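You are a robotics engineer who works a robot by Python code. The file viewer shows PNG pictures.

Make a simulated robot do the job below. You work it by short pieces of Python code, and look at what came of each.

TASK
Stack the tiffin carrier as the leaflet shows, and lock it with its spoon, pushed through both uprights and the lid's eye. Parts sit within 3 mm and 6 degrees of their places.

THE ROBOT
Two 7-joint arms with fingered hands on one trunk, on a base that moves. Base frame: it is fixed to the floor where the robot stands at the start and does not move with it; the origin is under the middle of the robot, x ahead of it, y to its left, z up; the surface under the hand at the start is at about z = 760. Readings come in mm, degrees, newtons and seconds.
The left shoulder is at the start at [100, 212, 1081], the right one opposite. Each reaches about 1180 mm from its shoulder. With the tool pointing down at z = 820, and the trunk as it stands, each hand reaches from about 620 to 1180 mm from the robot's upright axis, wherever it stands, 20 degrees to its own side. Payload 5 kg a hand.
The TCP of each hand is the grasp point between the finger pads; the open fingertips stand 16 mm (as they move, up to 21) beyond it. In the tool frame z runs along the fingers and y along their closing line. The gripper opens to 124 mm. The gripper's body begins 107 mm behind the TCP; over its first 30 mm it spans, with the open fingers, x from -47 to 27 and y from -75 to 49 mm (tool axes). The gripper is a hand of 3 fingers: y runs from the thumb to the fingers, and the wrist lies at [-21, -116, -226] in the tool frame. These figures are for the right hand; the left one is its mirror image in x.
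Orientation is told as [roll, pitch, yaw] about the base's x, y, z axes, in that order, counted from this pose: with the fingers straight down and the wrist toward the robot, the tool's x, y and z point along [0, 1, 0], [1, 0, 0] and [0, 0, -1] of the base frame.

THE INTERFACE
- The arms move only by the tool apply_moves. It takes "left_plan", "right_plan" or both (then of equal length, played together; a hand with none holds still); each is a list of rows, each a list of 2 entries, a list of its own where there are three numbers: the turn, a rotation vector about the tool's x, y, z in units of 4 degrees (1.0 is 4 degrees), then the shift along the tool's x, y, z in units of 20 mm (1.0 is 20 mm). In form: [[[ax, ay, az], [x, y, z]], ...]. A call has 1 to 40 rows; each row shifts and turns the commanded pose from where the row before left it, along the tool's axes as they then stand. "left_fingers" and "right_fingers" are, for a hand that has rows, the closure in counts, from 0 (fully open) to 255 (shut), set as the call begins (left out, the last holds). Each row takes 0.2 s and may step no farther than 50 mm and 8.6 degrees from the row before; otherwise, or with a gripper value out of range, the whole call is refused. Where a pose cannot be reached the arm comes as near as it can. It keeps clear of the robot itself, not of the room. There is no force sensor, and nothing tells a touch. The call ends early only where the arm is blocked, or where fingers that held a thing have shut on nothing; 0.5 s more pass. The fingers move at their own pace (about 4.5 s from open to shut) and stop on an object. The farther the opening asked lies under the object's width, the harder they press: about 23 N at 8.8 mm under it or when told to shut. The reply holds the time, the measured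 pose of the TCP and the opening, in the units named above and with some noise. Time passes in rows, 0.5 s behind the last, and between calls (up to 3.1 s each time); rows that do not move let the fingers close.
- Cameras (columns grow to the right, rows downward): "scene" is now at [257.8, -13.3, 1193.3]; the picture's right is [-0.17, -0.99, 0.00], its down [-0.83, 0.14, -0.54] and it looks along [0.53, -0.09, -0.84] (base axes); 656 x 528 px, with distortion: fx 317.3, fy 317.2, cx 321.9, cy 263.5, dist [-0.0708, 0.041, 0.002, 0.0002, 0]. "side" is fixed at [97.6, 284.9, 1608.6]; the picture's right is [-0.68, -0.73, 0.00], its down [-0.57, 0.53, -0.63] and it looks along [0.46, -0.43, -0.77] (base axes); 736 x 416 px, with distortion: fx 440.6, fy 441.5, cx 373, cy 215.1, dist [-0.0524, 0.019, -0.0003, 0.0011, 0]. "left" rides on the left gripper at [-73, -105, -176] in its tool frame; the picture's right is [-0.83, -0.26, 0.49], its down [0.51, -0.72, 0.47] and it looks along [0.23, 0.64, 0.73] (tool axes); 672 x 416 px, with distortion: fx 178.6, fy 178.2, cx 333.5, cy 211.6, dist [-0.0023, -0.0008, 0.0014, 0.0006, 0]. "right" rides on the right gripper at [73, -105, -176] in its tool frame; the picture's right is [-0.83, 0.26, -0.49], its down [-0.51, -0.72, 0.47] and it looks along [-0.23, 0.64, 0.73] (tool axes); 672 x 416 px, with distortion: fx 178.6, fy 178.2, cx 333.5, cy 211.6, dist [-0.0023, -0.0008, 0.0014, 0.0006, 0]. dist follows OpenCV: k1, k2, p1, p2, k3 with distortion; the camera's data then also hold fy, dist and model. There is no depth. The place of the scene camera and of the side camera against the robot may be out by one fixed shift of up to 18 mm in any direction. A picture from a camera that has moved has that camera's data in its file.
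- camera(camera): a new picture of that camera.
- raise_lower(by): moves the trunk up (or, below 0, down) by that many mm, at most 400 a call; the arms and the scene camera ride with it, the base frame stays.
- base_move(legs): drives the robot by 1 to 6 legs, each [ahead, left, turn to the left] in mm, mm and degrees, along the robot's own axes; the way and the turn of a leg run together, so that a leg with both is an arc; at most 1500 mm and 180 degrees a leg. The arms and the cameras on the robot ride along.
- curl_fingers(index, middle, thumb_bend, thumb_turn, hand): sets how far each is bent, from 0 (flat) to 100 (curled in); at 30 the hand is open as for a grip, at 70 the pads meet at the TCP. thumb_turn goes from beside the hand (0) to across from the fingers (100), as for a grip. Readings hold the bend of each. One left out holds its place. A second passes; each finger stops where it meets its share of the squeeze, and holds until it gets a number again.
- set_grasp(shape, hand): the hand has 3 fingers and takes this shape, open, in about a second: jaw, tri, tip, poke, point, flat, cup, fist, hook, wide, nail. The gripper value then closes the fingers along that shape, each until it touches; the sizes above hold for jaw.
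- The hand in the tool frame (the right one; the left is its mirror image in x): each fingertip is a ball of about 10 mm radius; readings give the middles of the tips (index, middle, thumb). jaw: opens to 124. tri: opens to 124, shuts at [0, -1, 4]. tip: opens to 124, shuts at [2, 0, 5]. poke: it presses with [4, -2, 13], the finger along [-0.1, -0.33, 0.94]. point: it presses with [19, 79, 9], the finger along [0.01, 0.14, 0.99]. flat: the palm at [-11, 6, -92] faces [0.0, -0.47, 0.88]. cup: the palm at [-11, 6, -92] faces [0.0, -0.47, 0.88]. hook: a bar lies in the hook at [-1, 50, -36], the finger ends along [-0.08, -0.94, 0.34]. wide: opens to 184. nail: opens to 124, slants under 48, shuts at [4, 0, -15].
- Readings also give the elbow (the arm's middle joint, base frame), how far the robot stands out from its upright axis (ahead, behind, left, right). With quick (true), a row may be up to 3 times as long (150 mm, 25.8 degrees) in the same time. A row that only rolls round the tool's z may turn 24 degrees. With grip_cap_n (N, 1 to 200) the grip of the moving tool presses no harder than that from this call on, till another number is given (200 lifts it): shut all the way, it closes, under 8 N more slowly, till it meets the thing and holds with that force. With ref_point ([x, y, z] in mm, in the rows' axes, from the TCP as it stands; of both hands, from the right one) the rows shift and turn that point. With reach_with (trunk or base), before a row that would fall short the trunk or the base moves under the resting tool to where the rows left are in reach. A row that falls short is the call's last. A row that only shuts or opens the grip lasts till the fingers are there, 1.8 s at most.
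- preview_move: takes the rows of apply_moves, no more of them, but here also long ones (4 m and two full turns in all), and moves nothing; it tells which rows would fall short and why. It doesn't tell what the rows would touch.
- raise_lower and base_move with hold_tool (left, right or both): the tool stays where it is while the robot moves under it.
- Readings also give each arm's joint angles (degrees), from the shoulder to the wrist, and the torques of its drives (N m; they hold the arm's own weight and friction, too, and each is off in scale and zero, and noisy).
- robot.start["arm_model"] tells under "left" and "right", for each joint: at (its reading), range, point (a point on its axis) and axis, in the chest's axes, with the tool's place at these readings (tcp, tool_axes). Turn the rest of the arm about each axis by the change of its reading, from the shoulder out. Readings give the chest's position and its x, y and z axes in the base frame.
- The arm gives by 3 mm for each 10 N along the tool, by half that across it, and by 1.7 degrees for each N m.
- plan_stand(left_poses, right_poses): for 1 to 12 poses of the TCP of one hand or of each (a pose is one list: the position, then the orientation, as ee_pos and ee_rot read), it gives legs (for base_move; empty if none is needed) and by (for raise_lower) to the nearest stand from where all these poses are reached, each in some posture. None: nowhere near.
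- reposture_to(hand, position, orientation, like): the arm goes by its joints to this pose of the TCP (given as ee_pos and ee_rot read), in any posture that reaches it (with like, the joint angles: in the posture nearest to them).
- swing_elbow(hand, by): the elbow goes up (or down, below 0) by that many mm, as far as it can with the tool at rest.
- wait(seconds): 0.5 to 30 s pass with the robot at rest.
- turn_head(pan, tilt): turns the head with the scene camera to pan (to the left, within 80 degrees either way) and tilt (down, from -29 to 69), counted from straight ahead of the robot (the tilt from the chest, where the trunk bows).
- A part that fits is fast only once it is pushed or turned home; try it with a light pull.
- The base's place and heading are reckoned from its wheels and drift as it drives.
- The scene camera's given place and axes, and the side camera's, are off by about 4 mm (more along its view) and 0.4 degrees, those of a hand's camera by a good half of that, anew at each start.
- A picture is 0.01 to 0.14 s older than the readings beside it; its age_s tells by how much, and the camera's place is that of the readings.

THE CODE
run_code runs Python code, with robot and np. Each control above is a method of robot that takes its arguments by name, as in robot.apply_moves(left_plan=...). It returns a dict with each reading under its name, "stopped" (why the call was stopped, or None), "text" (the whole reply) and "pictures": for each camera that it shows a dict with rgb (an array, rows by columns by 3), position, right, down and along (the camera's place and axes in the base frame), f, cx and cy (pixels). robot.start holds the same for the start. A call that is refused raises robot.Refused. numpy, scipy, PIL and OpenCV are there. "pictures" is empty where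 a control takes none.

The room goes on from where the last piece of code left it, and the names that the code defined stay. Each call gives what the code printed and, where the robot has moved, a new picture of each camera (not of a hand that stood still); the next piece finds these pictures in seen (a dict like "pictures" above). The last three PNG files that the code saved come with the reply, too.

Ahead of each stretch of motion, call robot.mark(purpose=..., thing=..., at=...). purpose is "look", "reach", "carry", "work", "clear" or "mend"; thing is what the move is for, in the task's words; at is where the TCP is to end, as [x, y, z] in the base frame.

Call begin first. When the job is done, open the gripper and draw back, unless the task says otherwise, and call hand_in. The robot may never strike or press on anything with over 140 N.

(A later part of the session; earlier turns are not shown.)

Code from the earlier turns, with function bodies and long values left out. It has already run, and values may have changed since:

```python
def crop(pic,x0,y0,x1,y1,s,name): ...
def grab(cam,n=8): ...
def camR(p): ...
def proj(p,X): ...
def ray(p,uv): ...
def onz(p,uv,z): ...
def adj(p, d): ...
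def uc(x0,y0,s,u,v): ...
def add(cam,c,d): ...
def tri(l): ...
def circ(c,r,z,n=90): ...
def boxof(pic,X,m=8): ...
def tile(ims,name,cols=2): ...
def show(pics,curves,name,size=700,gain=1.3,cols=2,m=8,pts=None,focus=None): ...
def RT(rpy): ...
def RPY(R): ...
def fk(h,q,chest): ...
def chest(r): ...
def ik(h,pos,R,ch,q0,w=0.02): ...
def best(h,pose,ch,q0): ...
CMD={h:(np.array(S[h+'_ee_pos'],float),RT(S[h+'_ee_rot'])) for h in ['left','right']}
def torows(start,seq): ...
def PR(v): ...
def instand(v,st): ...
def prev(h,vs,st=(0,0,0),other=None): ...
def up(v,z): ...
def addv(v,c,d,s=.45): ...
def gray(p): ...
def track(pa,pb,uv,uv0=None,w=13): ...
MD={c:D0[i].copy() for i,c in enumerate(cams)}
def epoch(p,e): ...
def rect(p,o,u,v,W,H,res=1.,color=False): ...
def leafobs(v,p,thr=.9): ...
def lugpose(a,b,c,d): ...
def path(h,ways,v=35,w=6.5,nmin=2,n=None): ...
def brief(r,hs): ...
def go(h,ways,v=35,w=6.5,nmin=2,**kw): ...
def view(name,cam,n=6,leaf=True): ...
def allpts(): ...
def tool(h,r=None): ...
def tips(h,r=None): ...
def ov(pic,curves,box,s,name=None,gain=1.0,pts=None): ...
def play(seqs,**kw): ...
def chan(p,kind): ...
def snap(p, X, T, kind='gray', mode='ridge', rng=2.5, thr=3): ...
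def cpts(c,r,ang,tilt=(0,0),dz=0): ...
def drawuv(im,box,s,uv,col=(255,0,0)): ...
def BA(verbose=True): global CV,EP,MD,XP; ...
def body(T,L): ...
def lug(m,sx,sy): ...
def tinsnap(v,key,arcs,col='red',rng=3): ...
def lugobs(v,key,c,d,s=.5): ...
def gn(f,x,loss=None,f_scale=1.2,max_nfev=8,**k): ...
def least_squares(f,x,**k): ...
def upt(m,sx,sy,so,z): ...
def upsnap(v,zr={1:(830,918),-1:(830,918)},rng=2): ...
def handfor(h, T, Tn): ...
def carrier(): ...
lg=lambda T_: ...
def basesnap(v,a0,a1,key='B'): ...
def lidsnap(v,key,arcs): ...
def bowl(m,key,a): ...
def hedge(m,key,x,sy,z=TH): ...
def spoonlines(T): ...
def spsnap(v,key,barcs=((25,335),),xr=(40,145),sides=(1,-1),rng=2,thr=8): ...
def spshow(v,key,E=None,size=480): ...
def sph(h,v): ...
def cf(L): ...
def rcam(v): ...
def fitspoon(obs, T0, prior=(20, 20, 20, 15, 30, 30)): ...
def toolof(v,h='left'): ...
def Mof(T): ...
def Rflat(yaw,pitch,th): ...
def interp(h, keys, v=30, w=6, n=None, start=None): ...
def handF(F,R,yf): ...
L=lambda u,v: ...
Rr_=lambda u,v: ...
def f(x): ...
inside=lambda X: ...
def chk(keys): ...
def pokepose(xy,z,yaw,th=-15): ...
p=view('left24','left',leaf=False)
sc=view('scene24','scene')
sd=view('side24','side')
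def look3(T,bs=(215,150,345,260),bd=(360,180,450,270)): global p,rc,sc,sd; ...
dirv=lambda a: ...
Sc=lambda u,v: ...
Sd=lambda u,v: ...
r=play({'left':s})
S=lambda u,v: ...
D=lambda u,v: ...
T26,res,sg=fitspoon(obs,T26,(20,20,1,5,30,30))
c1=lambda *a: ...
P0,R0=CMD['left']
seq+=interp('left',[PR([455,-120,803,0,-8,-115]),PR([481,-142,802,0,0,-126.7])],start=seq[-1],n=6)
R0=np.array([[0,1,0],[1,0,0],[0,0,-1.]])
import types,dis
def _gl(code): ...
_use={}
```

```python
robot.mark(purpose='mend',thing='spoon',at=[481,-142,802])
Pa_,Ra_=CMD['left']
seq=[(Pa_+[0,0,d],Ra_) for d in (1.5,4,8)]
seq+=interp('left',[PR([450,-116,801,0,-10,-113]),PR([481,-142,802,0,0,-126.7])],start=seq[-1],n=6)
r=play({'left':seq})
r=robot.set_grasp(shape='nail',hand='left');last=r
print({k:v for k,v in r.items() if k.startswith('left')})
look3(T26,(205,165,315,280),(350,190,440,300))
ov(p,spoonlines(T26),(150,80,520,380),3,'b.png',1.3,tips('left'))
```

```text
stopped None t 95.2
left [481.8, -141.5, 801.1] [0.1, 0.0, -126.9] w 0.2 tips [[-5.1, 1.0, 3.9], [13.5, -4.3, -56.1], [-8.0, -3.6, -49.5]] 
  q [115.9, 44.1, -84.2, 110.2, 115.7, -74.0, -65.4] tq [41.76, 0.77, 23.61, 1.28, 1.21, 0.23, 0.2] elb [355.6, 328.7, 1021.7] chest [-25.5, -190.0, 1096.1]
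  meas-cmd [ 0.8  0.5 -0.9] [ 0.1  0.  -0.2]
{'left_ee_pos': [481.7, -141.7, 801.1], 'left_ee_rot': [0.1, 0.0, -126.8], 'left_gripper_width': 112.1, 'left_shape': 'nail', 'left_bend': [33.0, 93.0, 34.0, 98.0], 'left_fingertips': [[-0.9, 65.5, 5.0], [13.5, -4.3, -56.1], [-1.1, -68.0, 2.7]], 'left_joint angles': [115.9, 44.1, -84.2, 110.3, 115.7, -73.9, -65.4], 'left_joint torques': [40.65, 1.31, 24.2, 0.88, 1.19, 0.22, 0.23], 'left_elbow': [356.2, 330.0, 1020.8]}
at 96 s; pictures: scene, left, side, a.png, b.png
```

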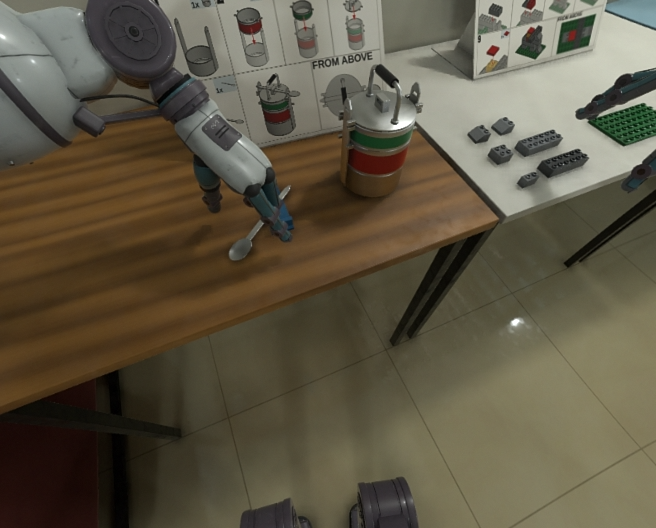

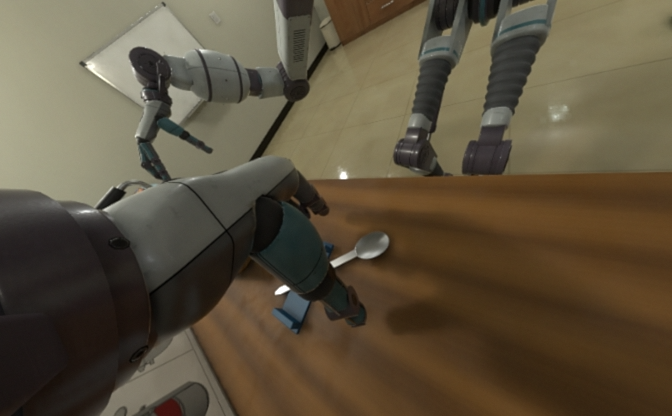

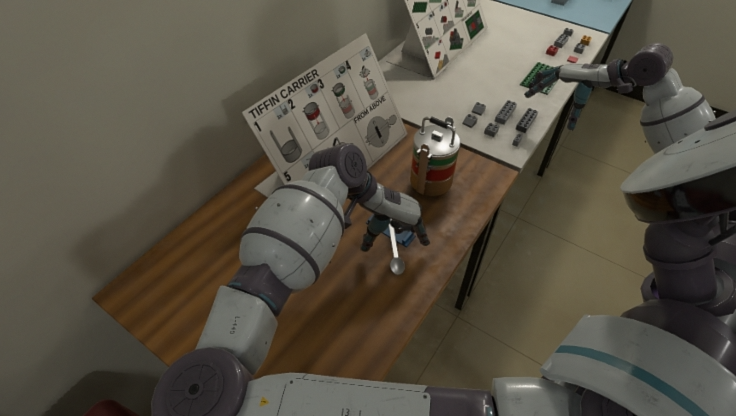

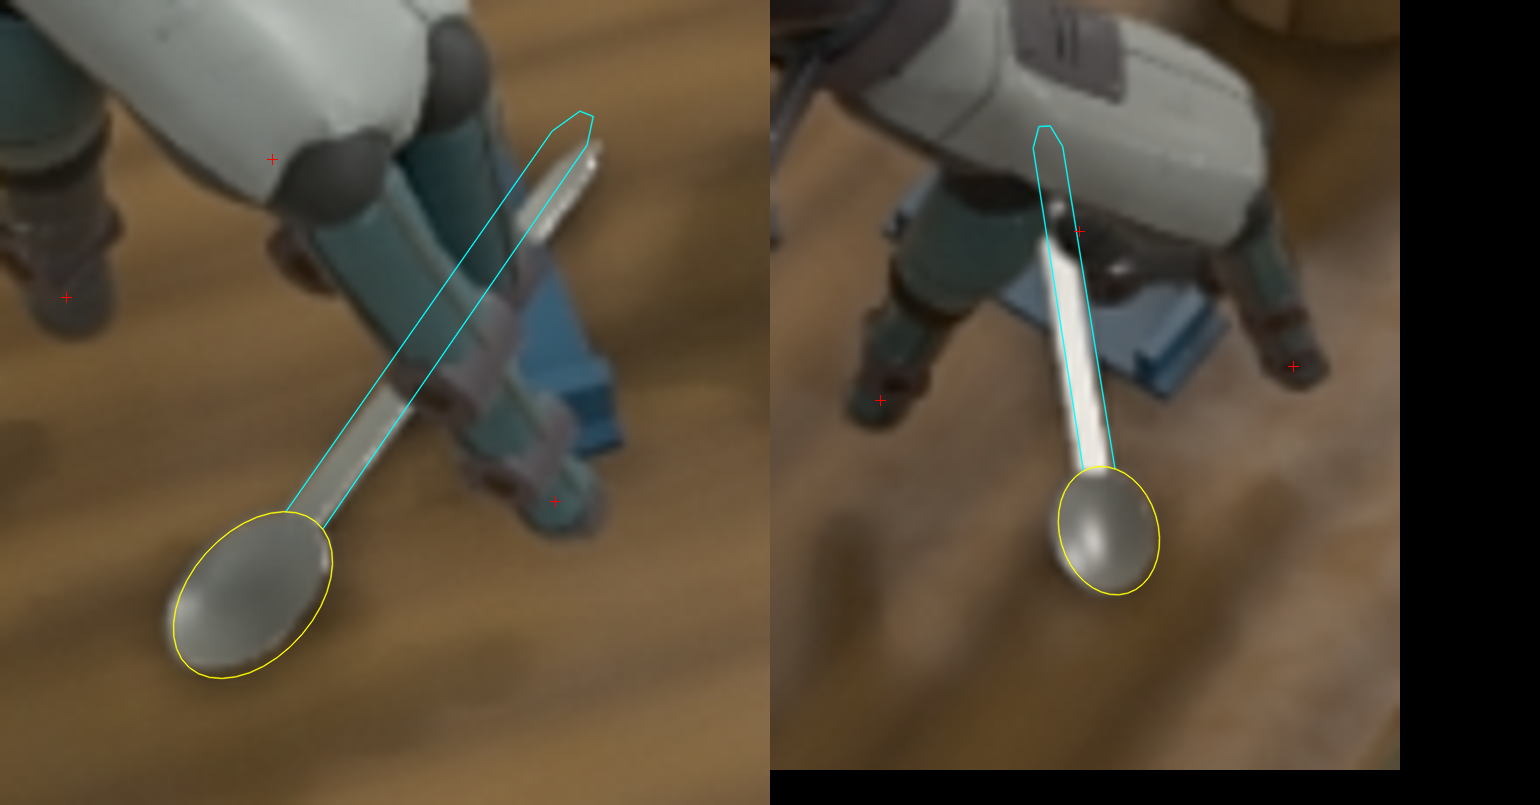

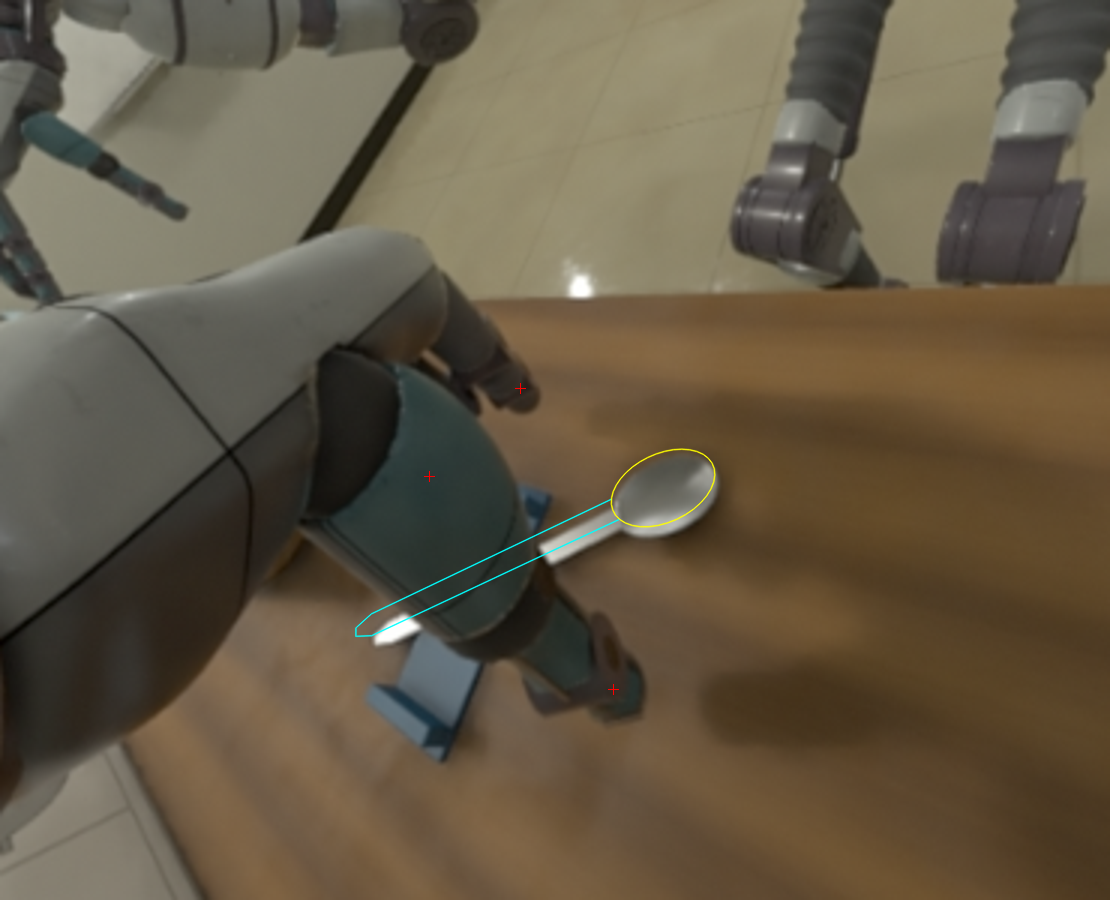

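```python
S=robot.start
uS=lambda u,v:uc(205,165,7,u,v);uD=lambda u,v:uc(350,190,7,u-770,v);uL=lambda u,v:uc(150,80,3,u,v)
ob=[(sc,'tip',uS(597,143)),(p,'tip',uL(376,640)),(sd,'mid',uD(1060,270)),(sd,'mid',uD(1091,460)),(sc,'mid',uS(380,415)),(sc,'mid',uS(310,510)),(sc,'mid',uS(535,222)),(p,'mid',uL(548,553)),(p,'mid',uL(605,524)),
(sc,'bowl',uS(331,565)),(sc,'bowl',uS(305,627)),(sc,'bowl',uS(167,620)),(sc,'bowl',uS(215,675)),(sc,'bowl',uS(205,548)),(p,'bowl',uL(720,485)),(p,'bowl',uL(652,537)),(p,'bowl',uL(680,455)),(p,'bowl',uL(630,478)),(sd,'bowl',uD(1053,525)),(sd,'bowl',uD(1110,592)),(sd,'bowl',uD(1155,535))]
T27,res,sg=fitspoon(ob,np.r_[T26[:2],764.7,0,0,-36.7],(20,20,1,5,3,30));print(T27,res.round(1),sg.round(1))
tile([ov(sc,spoonlines(T27),(205,165,315,280),6,None,1.3),ov(p,spoonlines(T27),(265,210,400,330),6,None,1.3)],'a.png',2)
Mx=Mof(T27);print([ (Mx.T@(np.array(q_)-T27[:3])).round(1) for q_ in ([481,-172,780],[495,-169,780],[489,-211,780])])
print(onz(sc,uS(443,397),780),onz(sc,uS(468,490),760))
```

```text
[ 453.61 -119.46  762.3     0.66   -2.1   -37.37] [-0.9  0.7 -0.2 -0.2  0.1  0.2 -0.5 -0.2  0.2 -0.1 -0.   0.4  0.6  0.1  0.4  0.2  1.3  0.7  0.   0.1 -0.4 -0.3  0.5] [0.5 0.4 0.5 2.2 1.6 0.3]
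[array([ 54. , -24.6,  17.3]), array([ 63.3, -13.7,  16.7]), array([ 84.1, -50.7,  17.4])]
[[ 490.02 -170.64  780.  ]] [[ 476.9 -172.7  760. ]]
at 96 s; pictures: a.png
```

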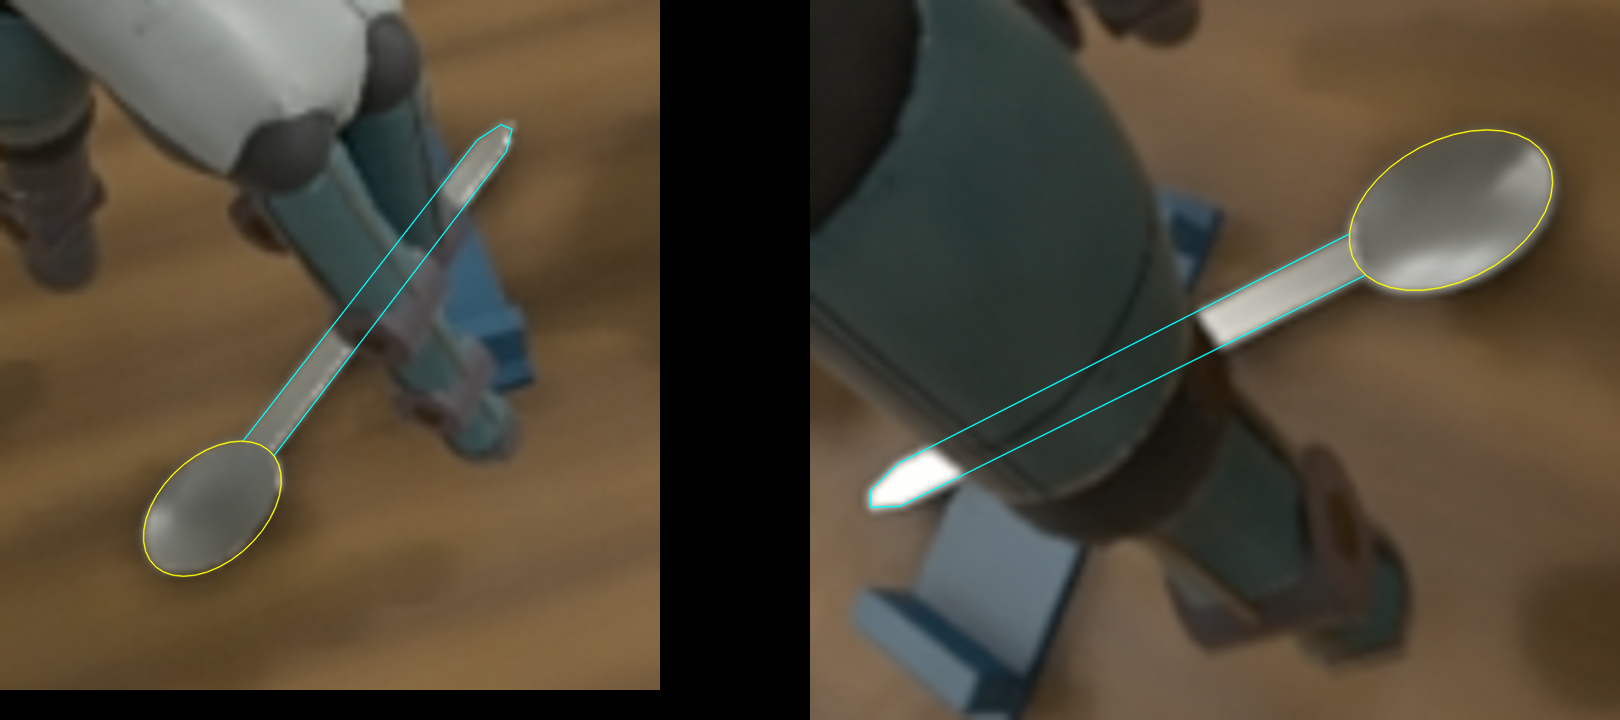

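```python
robot.mark(purpose='reach',thing='spoon',at=[486.3,-144.4,760])
NT=[]
Pa_,Ra_=CMD['left']
for cnt,z_,n_ in [(169,799,13),(189,792,2),(211,781,3)]:
    r=play({'left':interp('left',[PR([486.3,-144.4,z_,0,0,-127.4])],n=n_)},left_fingers=cnt,grip_cap_n=200)
    NT.append((cnt,r['left_gripper_width'],r['left_fingertips'],r['left_bend']))
look3(T27,(205,165,315,280),(350,190,440,300))
print(NT)
ov(p,spoonlines(T27),(290,190,400,290),8,'b.png',1.5,tips('left'))
```

```text
stopped None t 100.7
left [488.2, -144.4, 798.8] [0.1, 0.0, -127.2] w 41.6 tips [[-3.6, 31.8, -14.1], [13.3, -3.4, -57.0], [-3.2, -31.7, -17.8]] 
  q [115.6, 43.3, -84.1, 109.1, 115.6, -74.3, -66.1] tq [40.11, -0.41, 24.4, -0.32, 1.47, -0.01, 0.41] elb [358.8, 322.5, 1018.9] chest [-25.4, -190.3, 1096.1]
  meas-cmd [ 1.9  0.  -0.2] [0.1 0.  0.2]
stopped None t 101.5
left [488.2, -143.4, 791.6] [0.1, 0.0, -127.2] w 34.9 tips [[-3.1, 25.2, -17.3], [13.3, -3.4, -57.0], [-3.3, -27.1, -16.9]] 
  q [115.0, 43.3, -84.3, 109.0, 115.1, -74.1, -66.5] tq [41.74, -0.17, 23.73, 1.03, 1.38, 0.0, 0.32] elb [360.6, 320.8, 1014.1] chest [-25.5, -190.2, 1096.1]
  meas-cmd [ 1.9  1.  -0.4] [0.1 0.  0.2]
stopped None t 102.7
left [486.5, -143.9, 779.9] [0.1, 0.0, -127.2] w 21.1 tips [[-5.3, 19.9, -15.0], [13.3, -3.4, -57.0], [-3.5, -21.9, -16.8]] 
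  q [114.7, 43.3, -85.3, 108.7, 114.7, -73.1, -67.2] tq [41.73, 2.02, 23.63, 0.99, 1.16, 0.17, -0.01] elb [355.4, 322.8, 1012.5] chest [-26.7, -191.4, 1097.8]
  meas-cmd [ 0.2  0.5 -1.1] [0.1 0.  0.2]
[(169, 41.6, [[-3.6, 31.8, -14.1], [13.3, -3.4, -57.0], [-3.2, -31.7, -17.8]], [66.0, 93.0, 49.0, 100.0]), (189, 34.9, [[-3.1, 25.2, -17.3], [13.3, -3.4, -57.0], [-3.3, -27.1, -16.9]], [71.0, 93.0, 50.0, 100.0]), (211, 21.1, [[-5.3, 19.9, -15.0], [13.3, -3.4, -57.0], [-3.5, -21.9, -16.8]], [72.0, 93.0, 50.0, 100.0])]
at 103 s; pictures: scene, left, side, a.png, b.png
```

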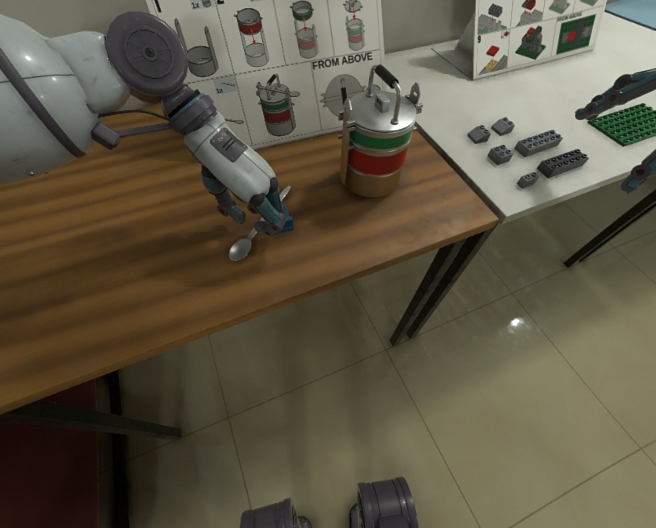

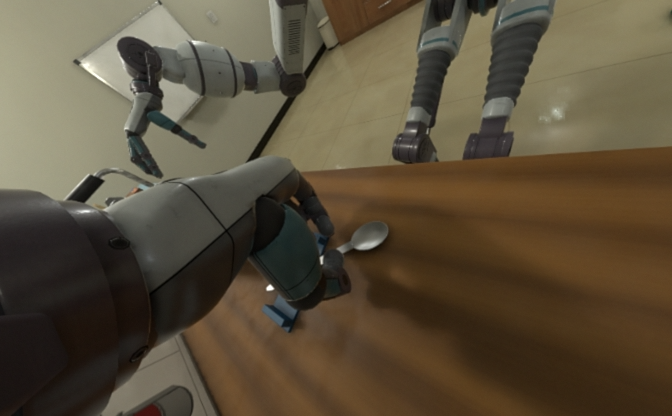

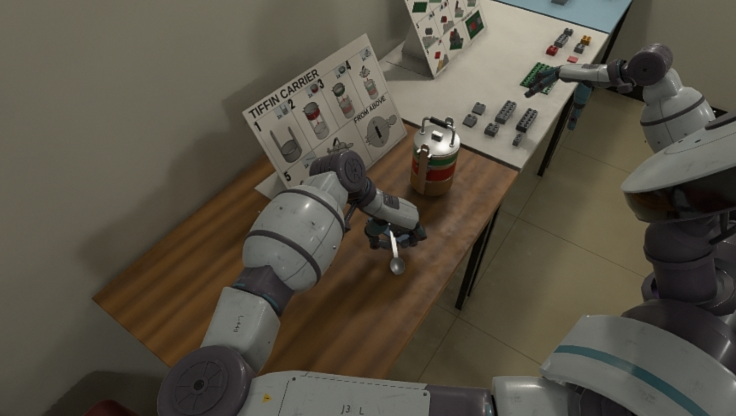

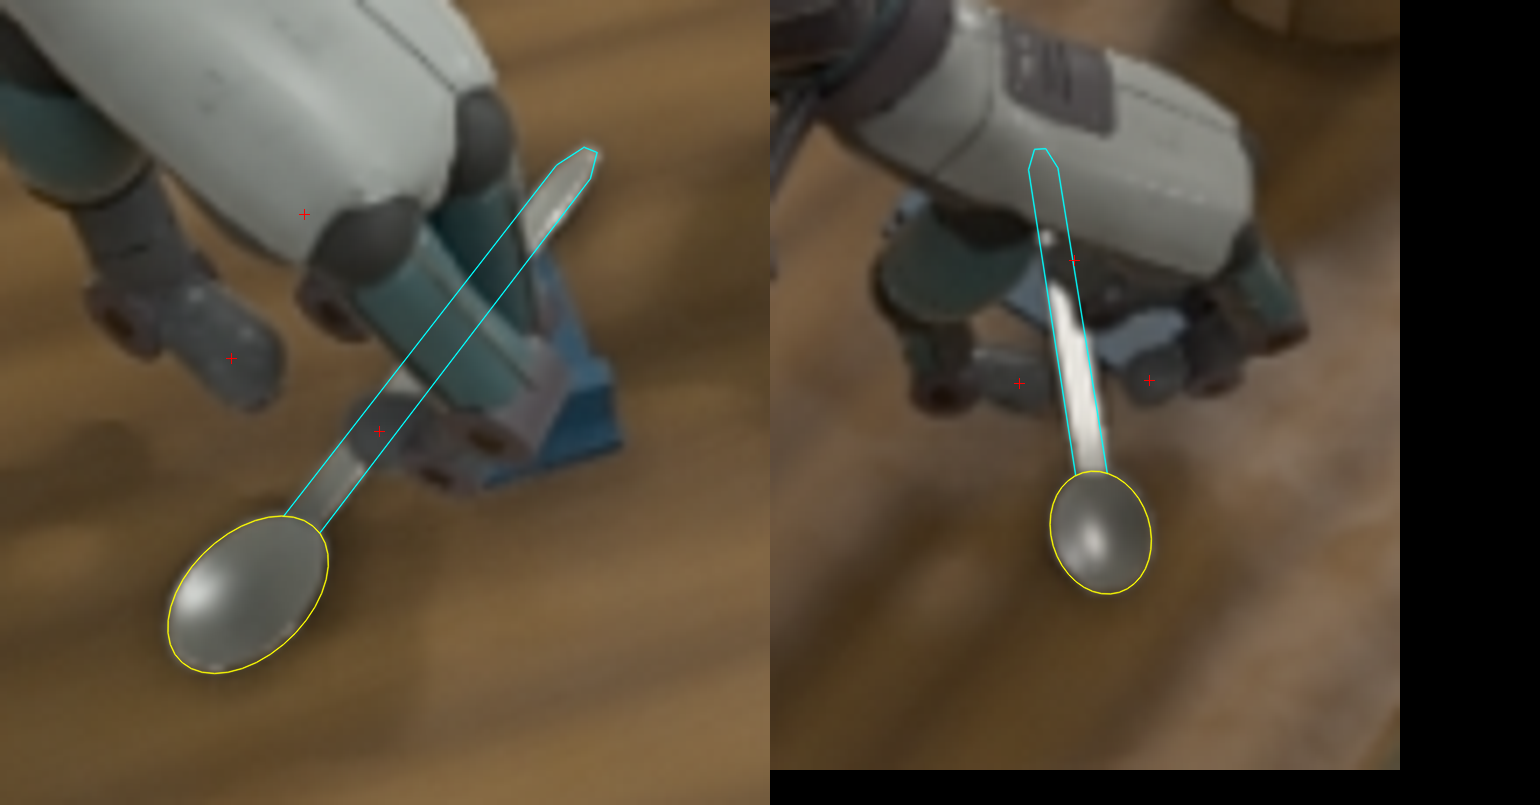

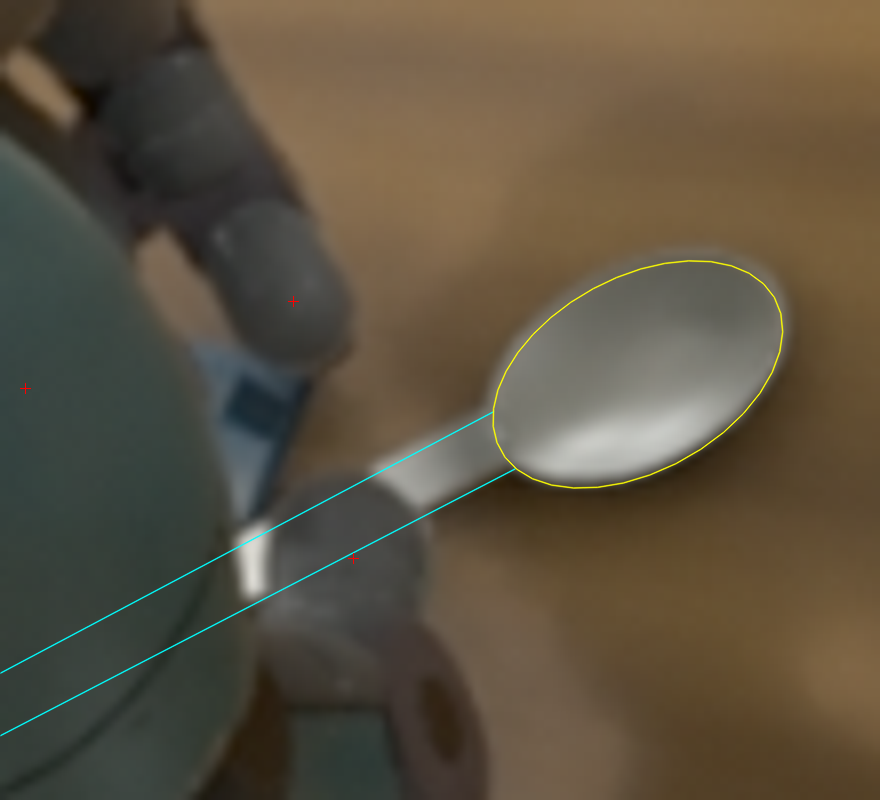

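```python
def ontool(cam,uv,pose,ax,val):
    P_,R_=pose;o=R_.T@(cam['position']-P_);d=R_.T@np.ravel(ray(cam,uv));return o+d*(val-o[ax])/d[ax]
old=PR([434.69,-103.94,775.84,0,-15,-106.25])
for x_ in (0,3): print('mid PIP',ontool(sc,uS(268,500),old,0,x_),'mid DIP',ontool(sc,uS(335,310),CMD['left'],0,x_))
for x_ in (-17,-14): print('idx PIP',ontool(sc,uS(485,440),CMD['left'],0,x_),'DIP',ontool(sc,uS(435,475),CMD['left'],0,x_),'thumb IP',ontool(sc,uS(118,318),CMD['left'],0,x_))
for x_ in (-17,-14): print('side idx PIP',ontool(sd,uD(1280,340),CMD['left'],0,x_),'DIP',ontool(sd,uD(1215,380),CMD['left'],0,x_),'thumb IP',ontool(sd,uD(943,395),CMD['left'],0,x_))
Pa_,Ra_=CMD['left']
for q_ in ([481,-172,780],[490,-170.6,780],[489,-211,780]): print(Ra_.T@(np.array(q_)-[486.3,-144.4,756]))
sc8=adj(grab('scene',10),MD['scene']);sd8=adj(grab('side',10),MD['side']);p8=adj(grab('left',10),MD['left'])
tile([ov(sc8,[],(210,190,300,245),9,None,1.8),ov(sd8,[],(360,215,435,260),11,None,1.8),ov(p8,[],(300,200,360,250),12,None,2.2),ov(p8,[],(305,240,365,300),10,None,2.2)],'a.png',2)
```

```text
mid PIP [  0.    48.18 -46.06] mid DIP [  0.    10.51 -45.12]
mid PIP [  3.    45.53 -42.45] mid DIP [  3.     7.5  -40.62]
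idx PIP [-17.    59.83 -46.72] DIP [-17.    43.84 -25.51] thumb IP [-17.   -39.1  -34.71]
idx PIP [-14.    57.25 -41.9 ] DIP [-14.    41.04 -20.41] thumb IP [-14.   -43.   -29.73]
side idx PIP [-17.    57.17 -45.81] DIP [-17.    37.97 -27.3 ] thumb IP [-17.   -48.51 -31.43]
side idx PIP [-14.    58.06 -41.68] DIP [-14.    38.76 -23.07] thumb IP [-14.   -48.18 -27.21]
[ 12.55  25.14 -24.  ]
[ 18.85  18.57 -24.  ]
[ 42.6   51.27 -24.  ]
at 103 s; pictures: a.png
```

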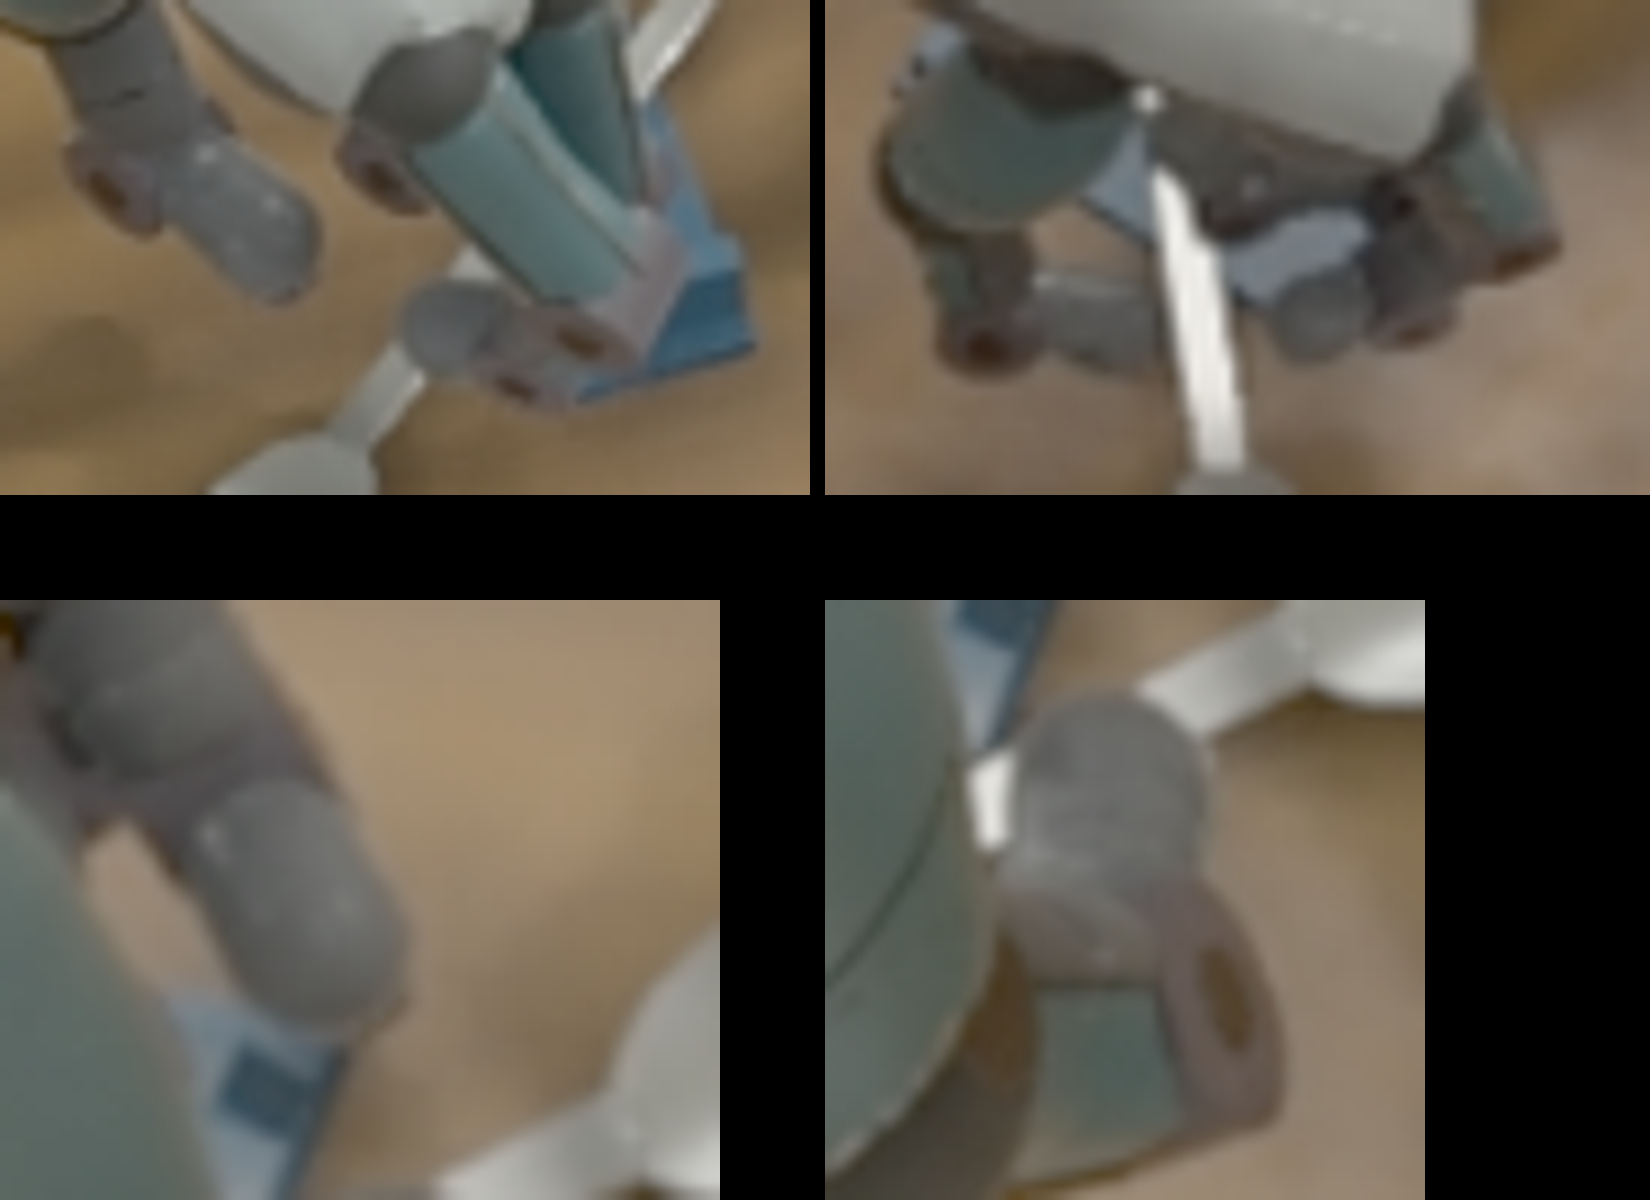

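```python
robot.mark(purpose='reach',thing='spoon',at=[485.7,-145.2,757.5])
r=play({'left':[PR([485.7,-145.2,z_,0,0,-127.4]) for z_ in (775,768,763,760,758.5,757.5)]})
look3(T27,(205,165,315,280),(350,190,440,300))
ov(p,spoonlines(T27),(290,190,410,290),8,'b.png',1.7,tips('left'))
```

```text
stopped None t 104.2
left [487.0, -143.9, 757.2] [0.1, 0.0, -127.2] w 21.2 tips [[-5.8, 21.0, -14.5], [13.3, -3.4, -57.0], [-3.0, -22.5, -15.4]] 
  q [112.8, 43.0, -85.7, 108.2, 113.1, -72.2, -68.1] tq [41.29, 1.54, 23.61, 0.56, 1.24, 0.25, 0.06] elb [357.9, 319.1, 999.5] chest [-26.7, -191.3, 1097.8]
  meas-cmd [ 1.3  1.3 -0.3] [0.1 0.  0.2]
at 104 s; pictures: scene, left, side, a.png, b.png
```

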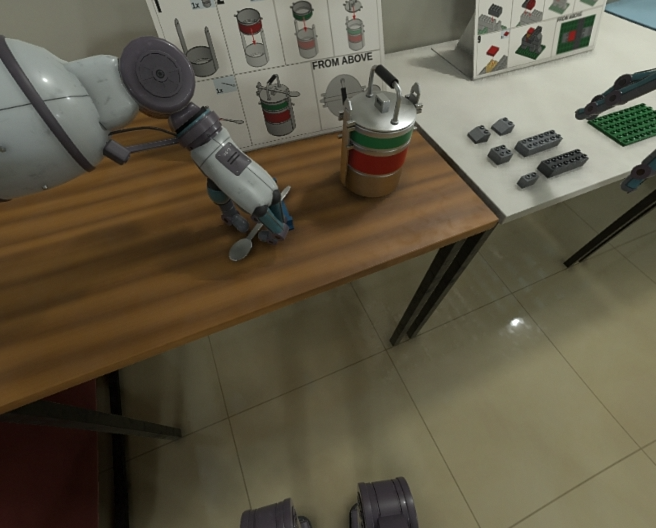

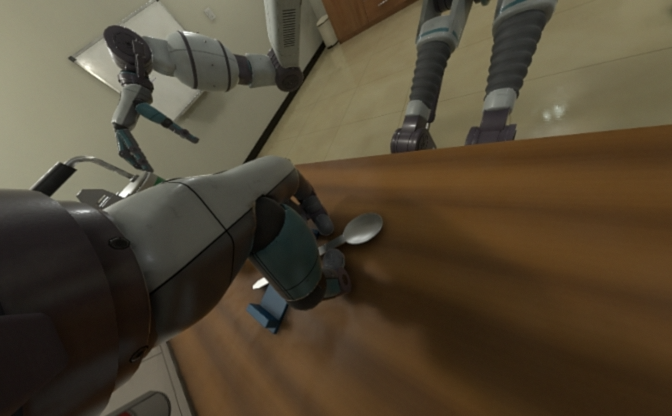

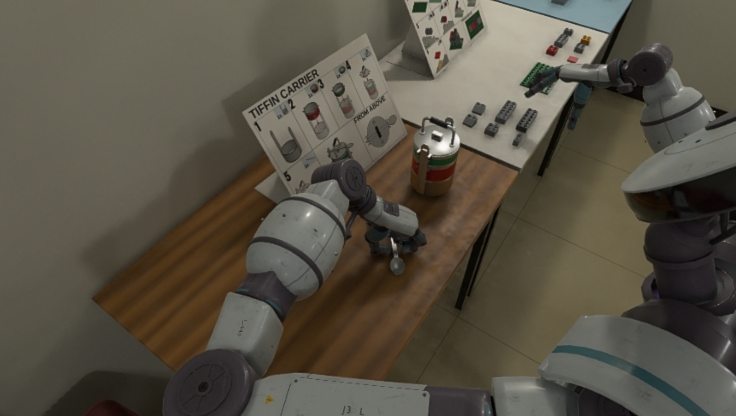

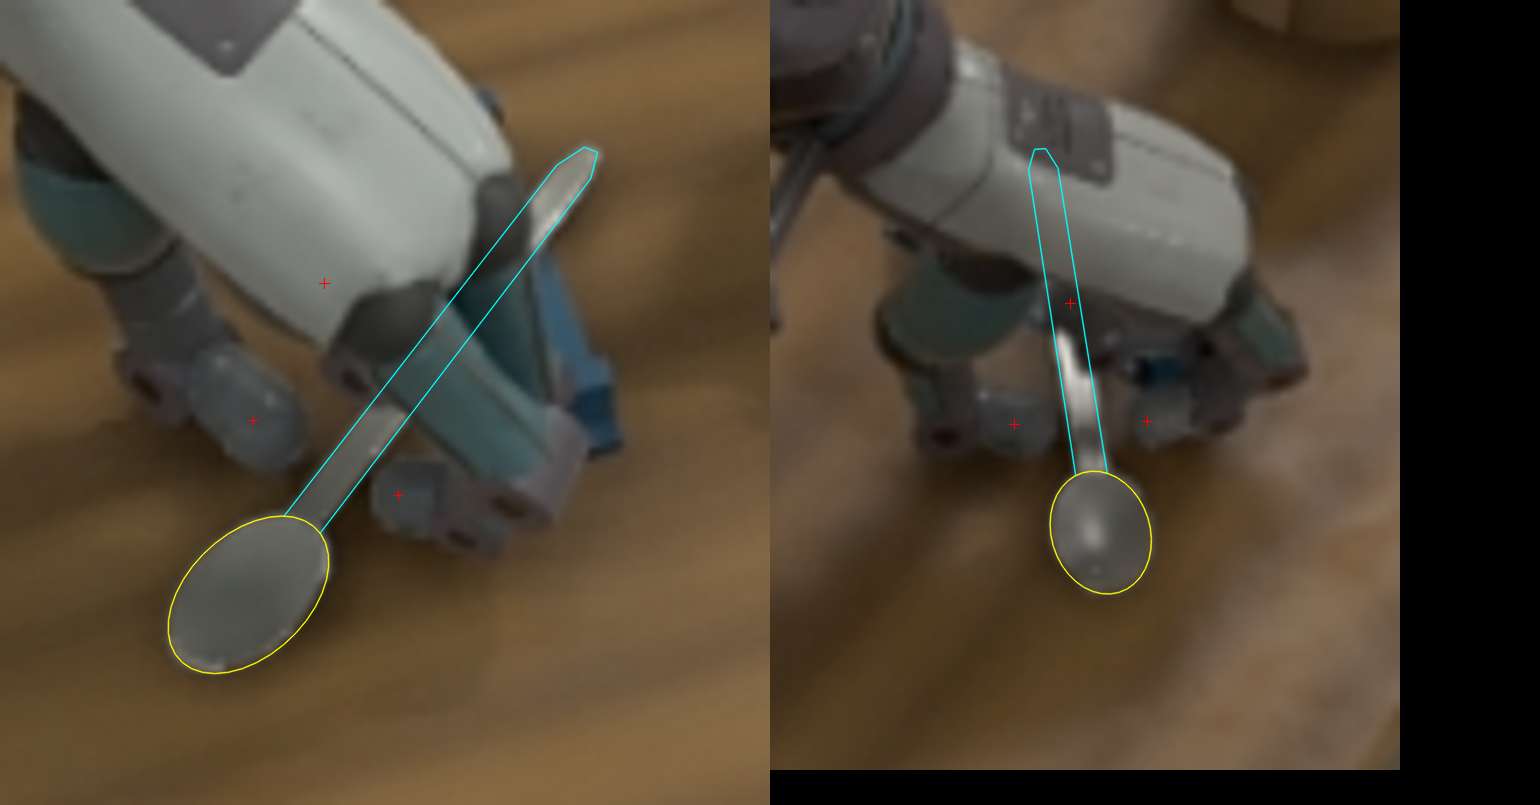

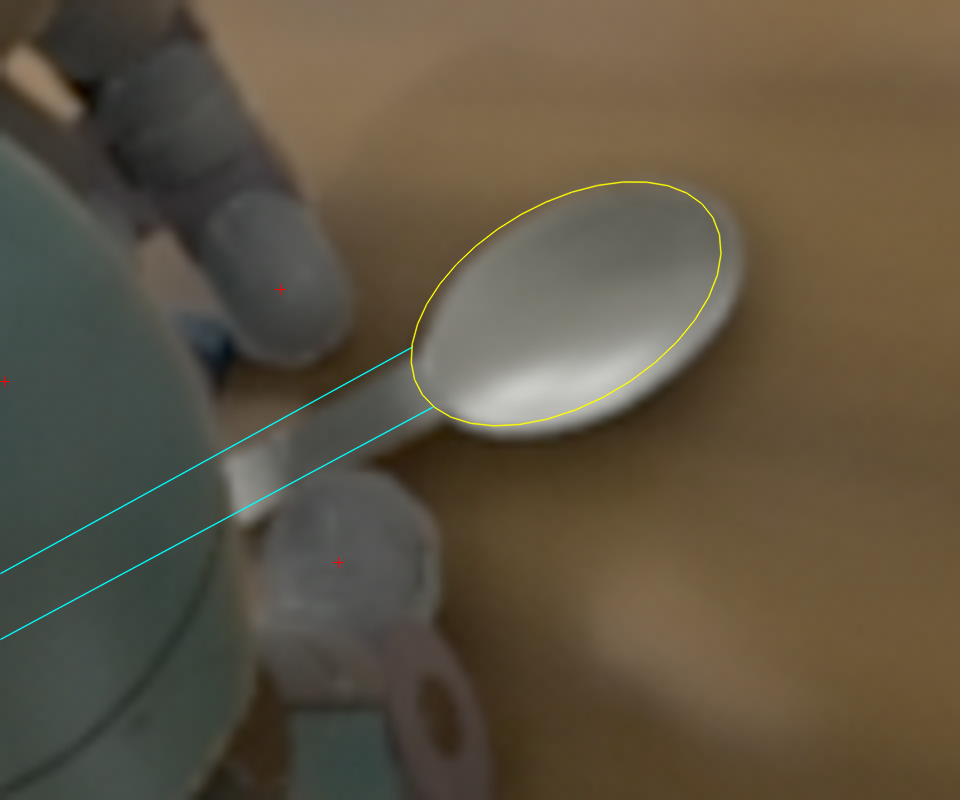

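```python
robot.mark(purpose='reach',thing='spoon',at=[485.7,-145.2,754.8])
r=play({'left':[PR([485.7,-145.2,z_,0,0,-127.4]) for z_ in (756,754.8)]})
look3(T27,(205,165,315,280),(350,190,440,300))
ov(p,spoonlines(T27),(290,190,410,290),8,'b.png',1.7,tips('left'))
```

```text
stopped None t 104.7
left [486.0, -144.9, 755.0] [0.1, 0.0, -127.2] w 21.5 tips [[-5.5, 21.2, -15.3], [13.3, -3.4, -57.0], [-3.0, -22.5, -15.4]] 
  q [112.7, 43.0, -85.8, 108.2, 113.0, -72.2, -68.1] tq [39.88, 2.71, 21.61, 1.06, 0.76, -0.15, 0.22] elb [356.5, 320.7, 1000.1] chest [-26.8, -191.4, 1097.9]
  meas-cmd [0.3 0.3 0.2] [0.1 0.  0.2]
at 105 s; pictures: scene, side, a.png, b.png
```

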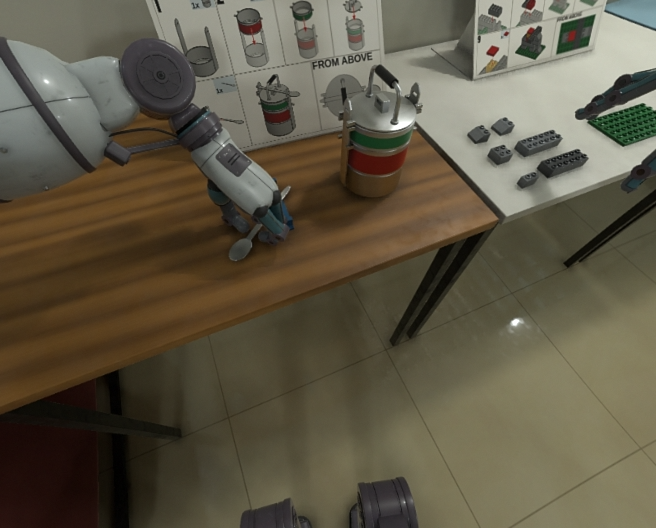

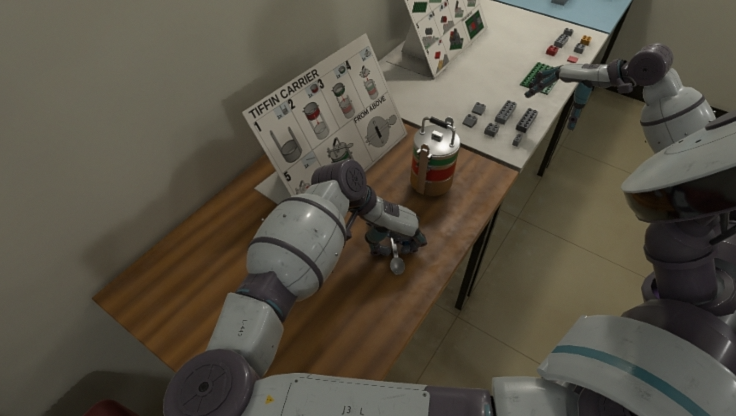

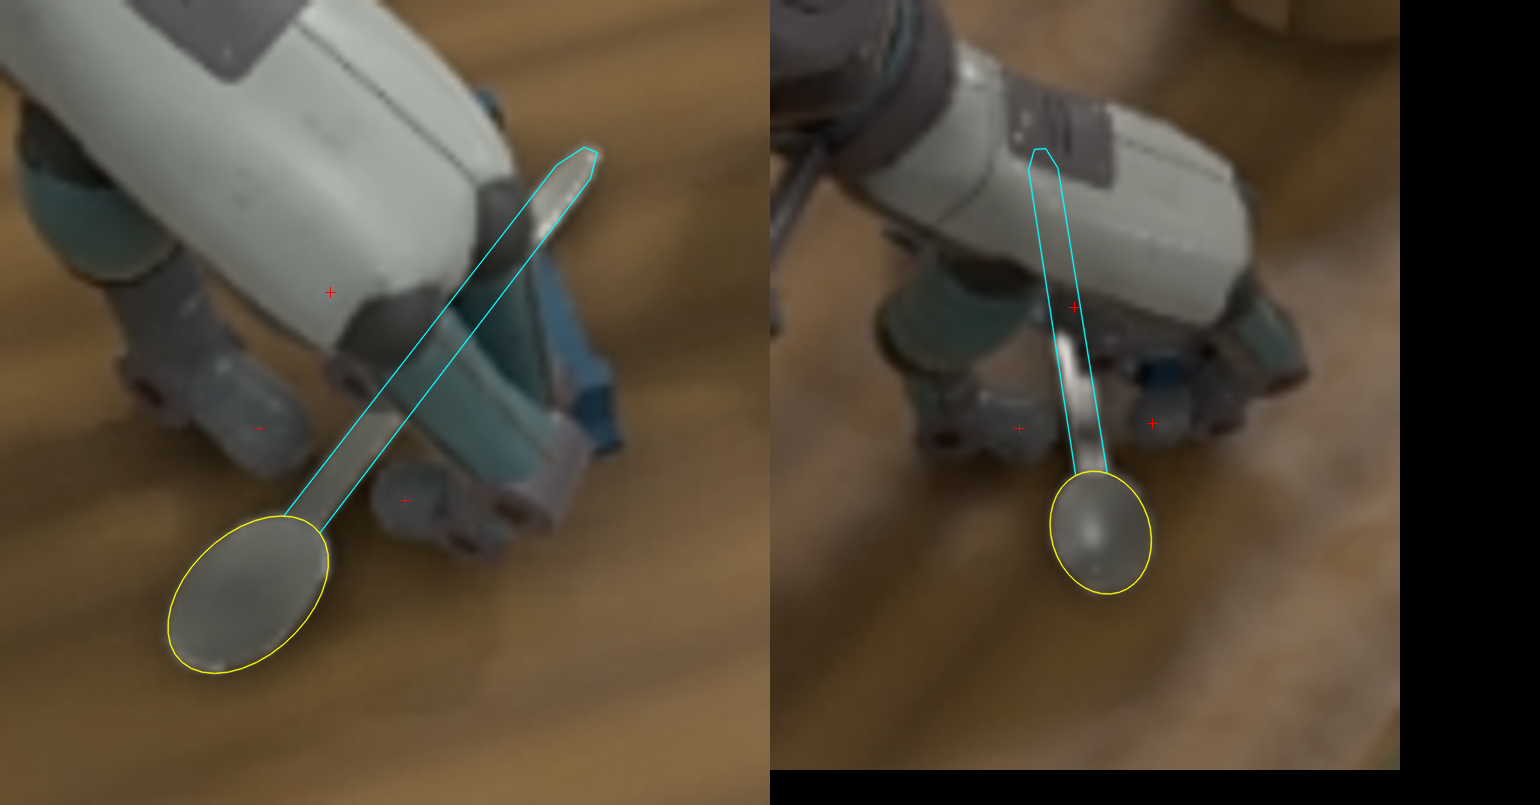

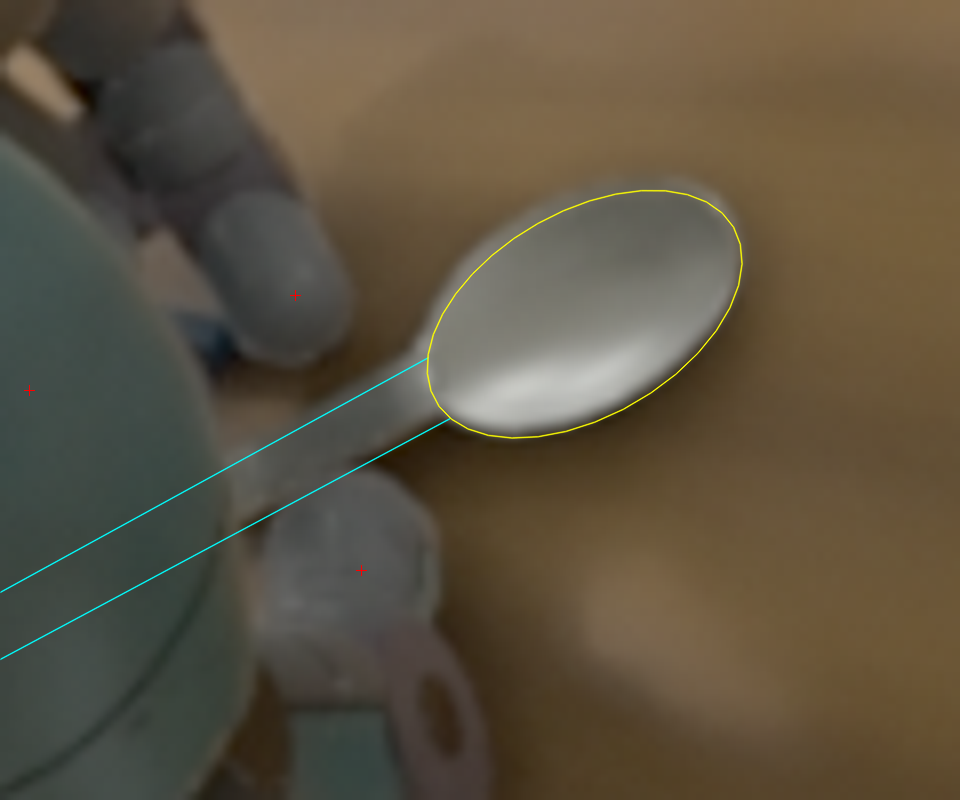

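```python
robot.mark(purpose='reach',thing='spoon',at=[485.7,-145.2,754.2])
r=play({'left':[PR([485.7,-145.2,754.2,0,0,-127.4])]*6},left_fingers=255,grip_cap_n=5)
look3(T27,(205,165,315,280),(350,190,440,300))
ov(p,spoonlines(T27),(290,190,410,290),8,'b.png',1.7,tips('left'));print(r['text'])
```

```text
stopped None t 106.9
left [486.3, -144.9, 754.6] [0.1, 0.0, -127.2] w 6.3 tips [[-5.7, 10.9, -14.9], [12.1, -3.6, -68.0], [-2.5, -13.6, -16.2]] 
  q [112.6, 43.0, -85.8, 108.1, 112.9, -72.1, -68.1] tq [40.58, 1.71, 21.69, 0.43, 0.85, -0.33, -0.01] elb [356.5, 320.7, 1000.1] chest [-26.9, -191.4, 1097.9]
  meas-cmd [0.6 0.3 0.4] [0.1 0.  0.2]
clock: 106.9
left_ee_pos: [486.3, -144.9, 754.6]
left_ee_rot: [0.1, 0.0, -127.2]
left_gripper_width: 6.3
left_shape: nail
left_bend: [75.0, 99.0, 50.0, 100.0]
left_fingertips: [[-5.7, 10.9, -14.9], [12.1, -3.6, -68.0], [-2.5, -13.6, -16.2]]
left_joint angles: [112.6, 43.0, -85.8, 108.1, 112.9, -72.1, -68.1]
left_joint torques: [40.58, 1.71, 21.69, 0.43, 0.85, -0.33, -0.01]
left_elbow: [356.5, 320.7, 1000.1]
right_ee_pos: [480.3, -735.1, 865.6]
right_ee_rot: [9.9, -14.1, 2.1]
right_gripper_width: 123.6
right_shape: jaw
right_bend: [30.0, 30.0, 30.0, 97.0]
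right_fingertips: [[8.3, 71.4, 4.3], [-16.1, 71.7, 5.1], [-0.2, -71.8, 1.7]]
right_joint angles: [28.2, 46.6, 40.1, 120.8, 68.2, -79.8, 2.4]
right_joint torques: [10.33, 28.31, 8.5, 8.65, 0.38, 1.69, -0.05]
right_elbow: [-27.7, -767.5, 771.7]
left joints allow a turn about the tool's z of: [130.0, -200.0]
trunk travel left (down, up): [-274.0, 289.0]
robot x, y, heading: [-110.1, -189.0, -0.2]
stands out: [750.0, 297.0, 591.0, 692.0]
chest position: [-26.9, -191.4, 1097.9]
chest axes: [[0.8071, -0.0022, -0.5905], [0.0028, 1.0, 0.0001], [0.5905, -0.0017, 0.8071]]
head pan, tilt: [-9.6, 57.5]
at 107 s; pictures: scene, left, side, a.png, b.png
```

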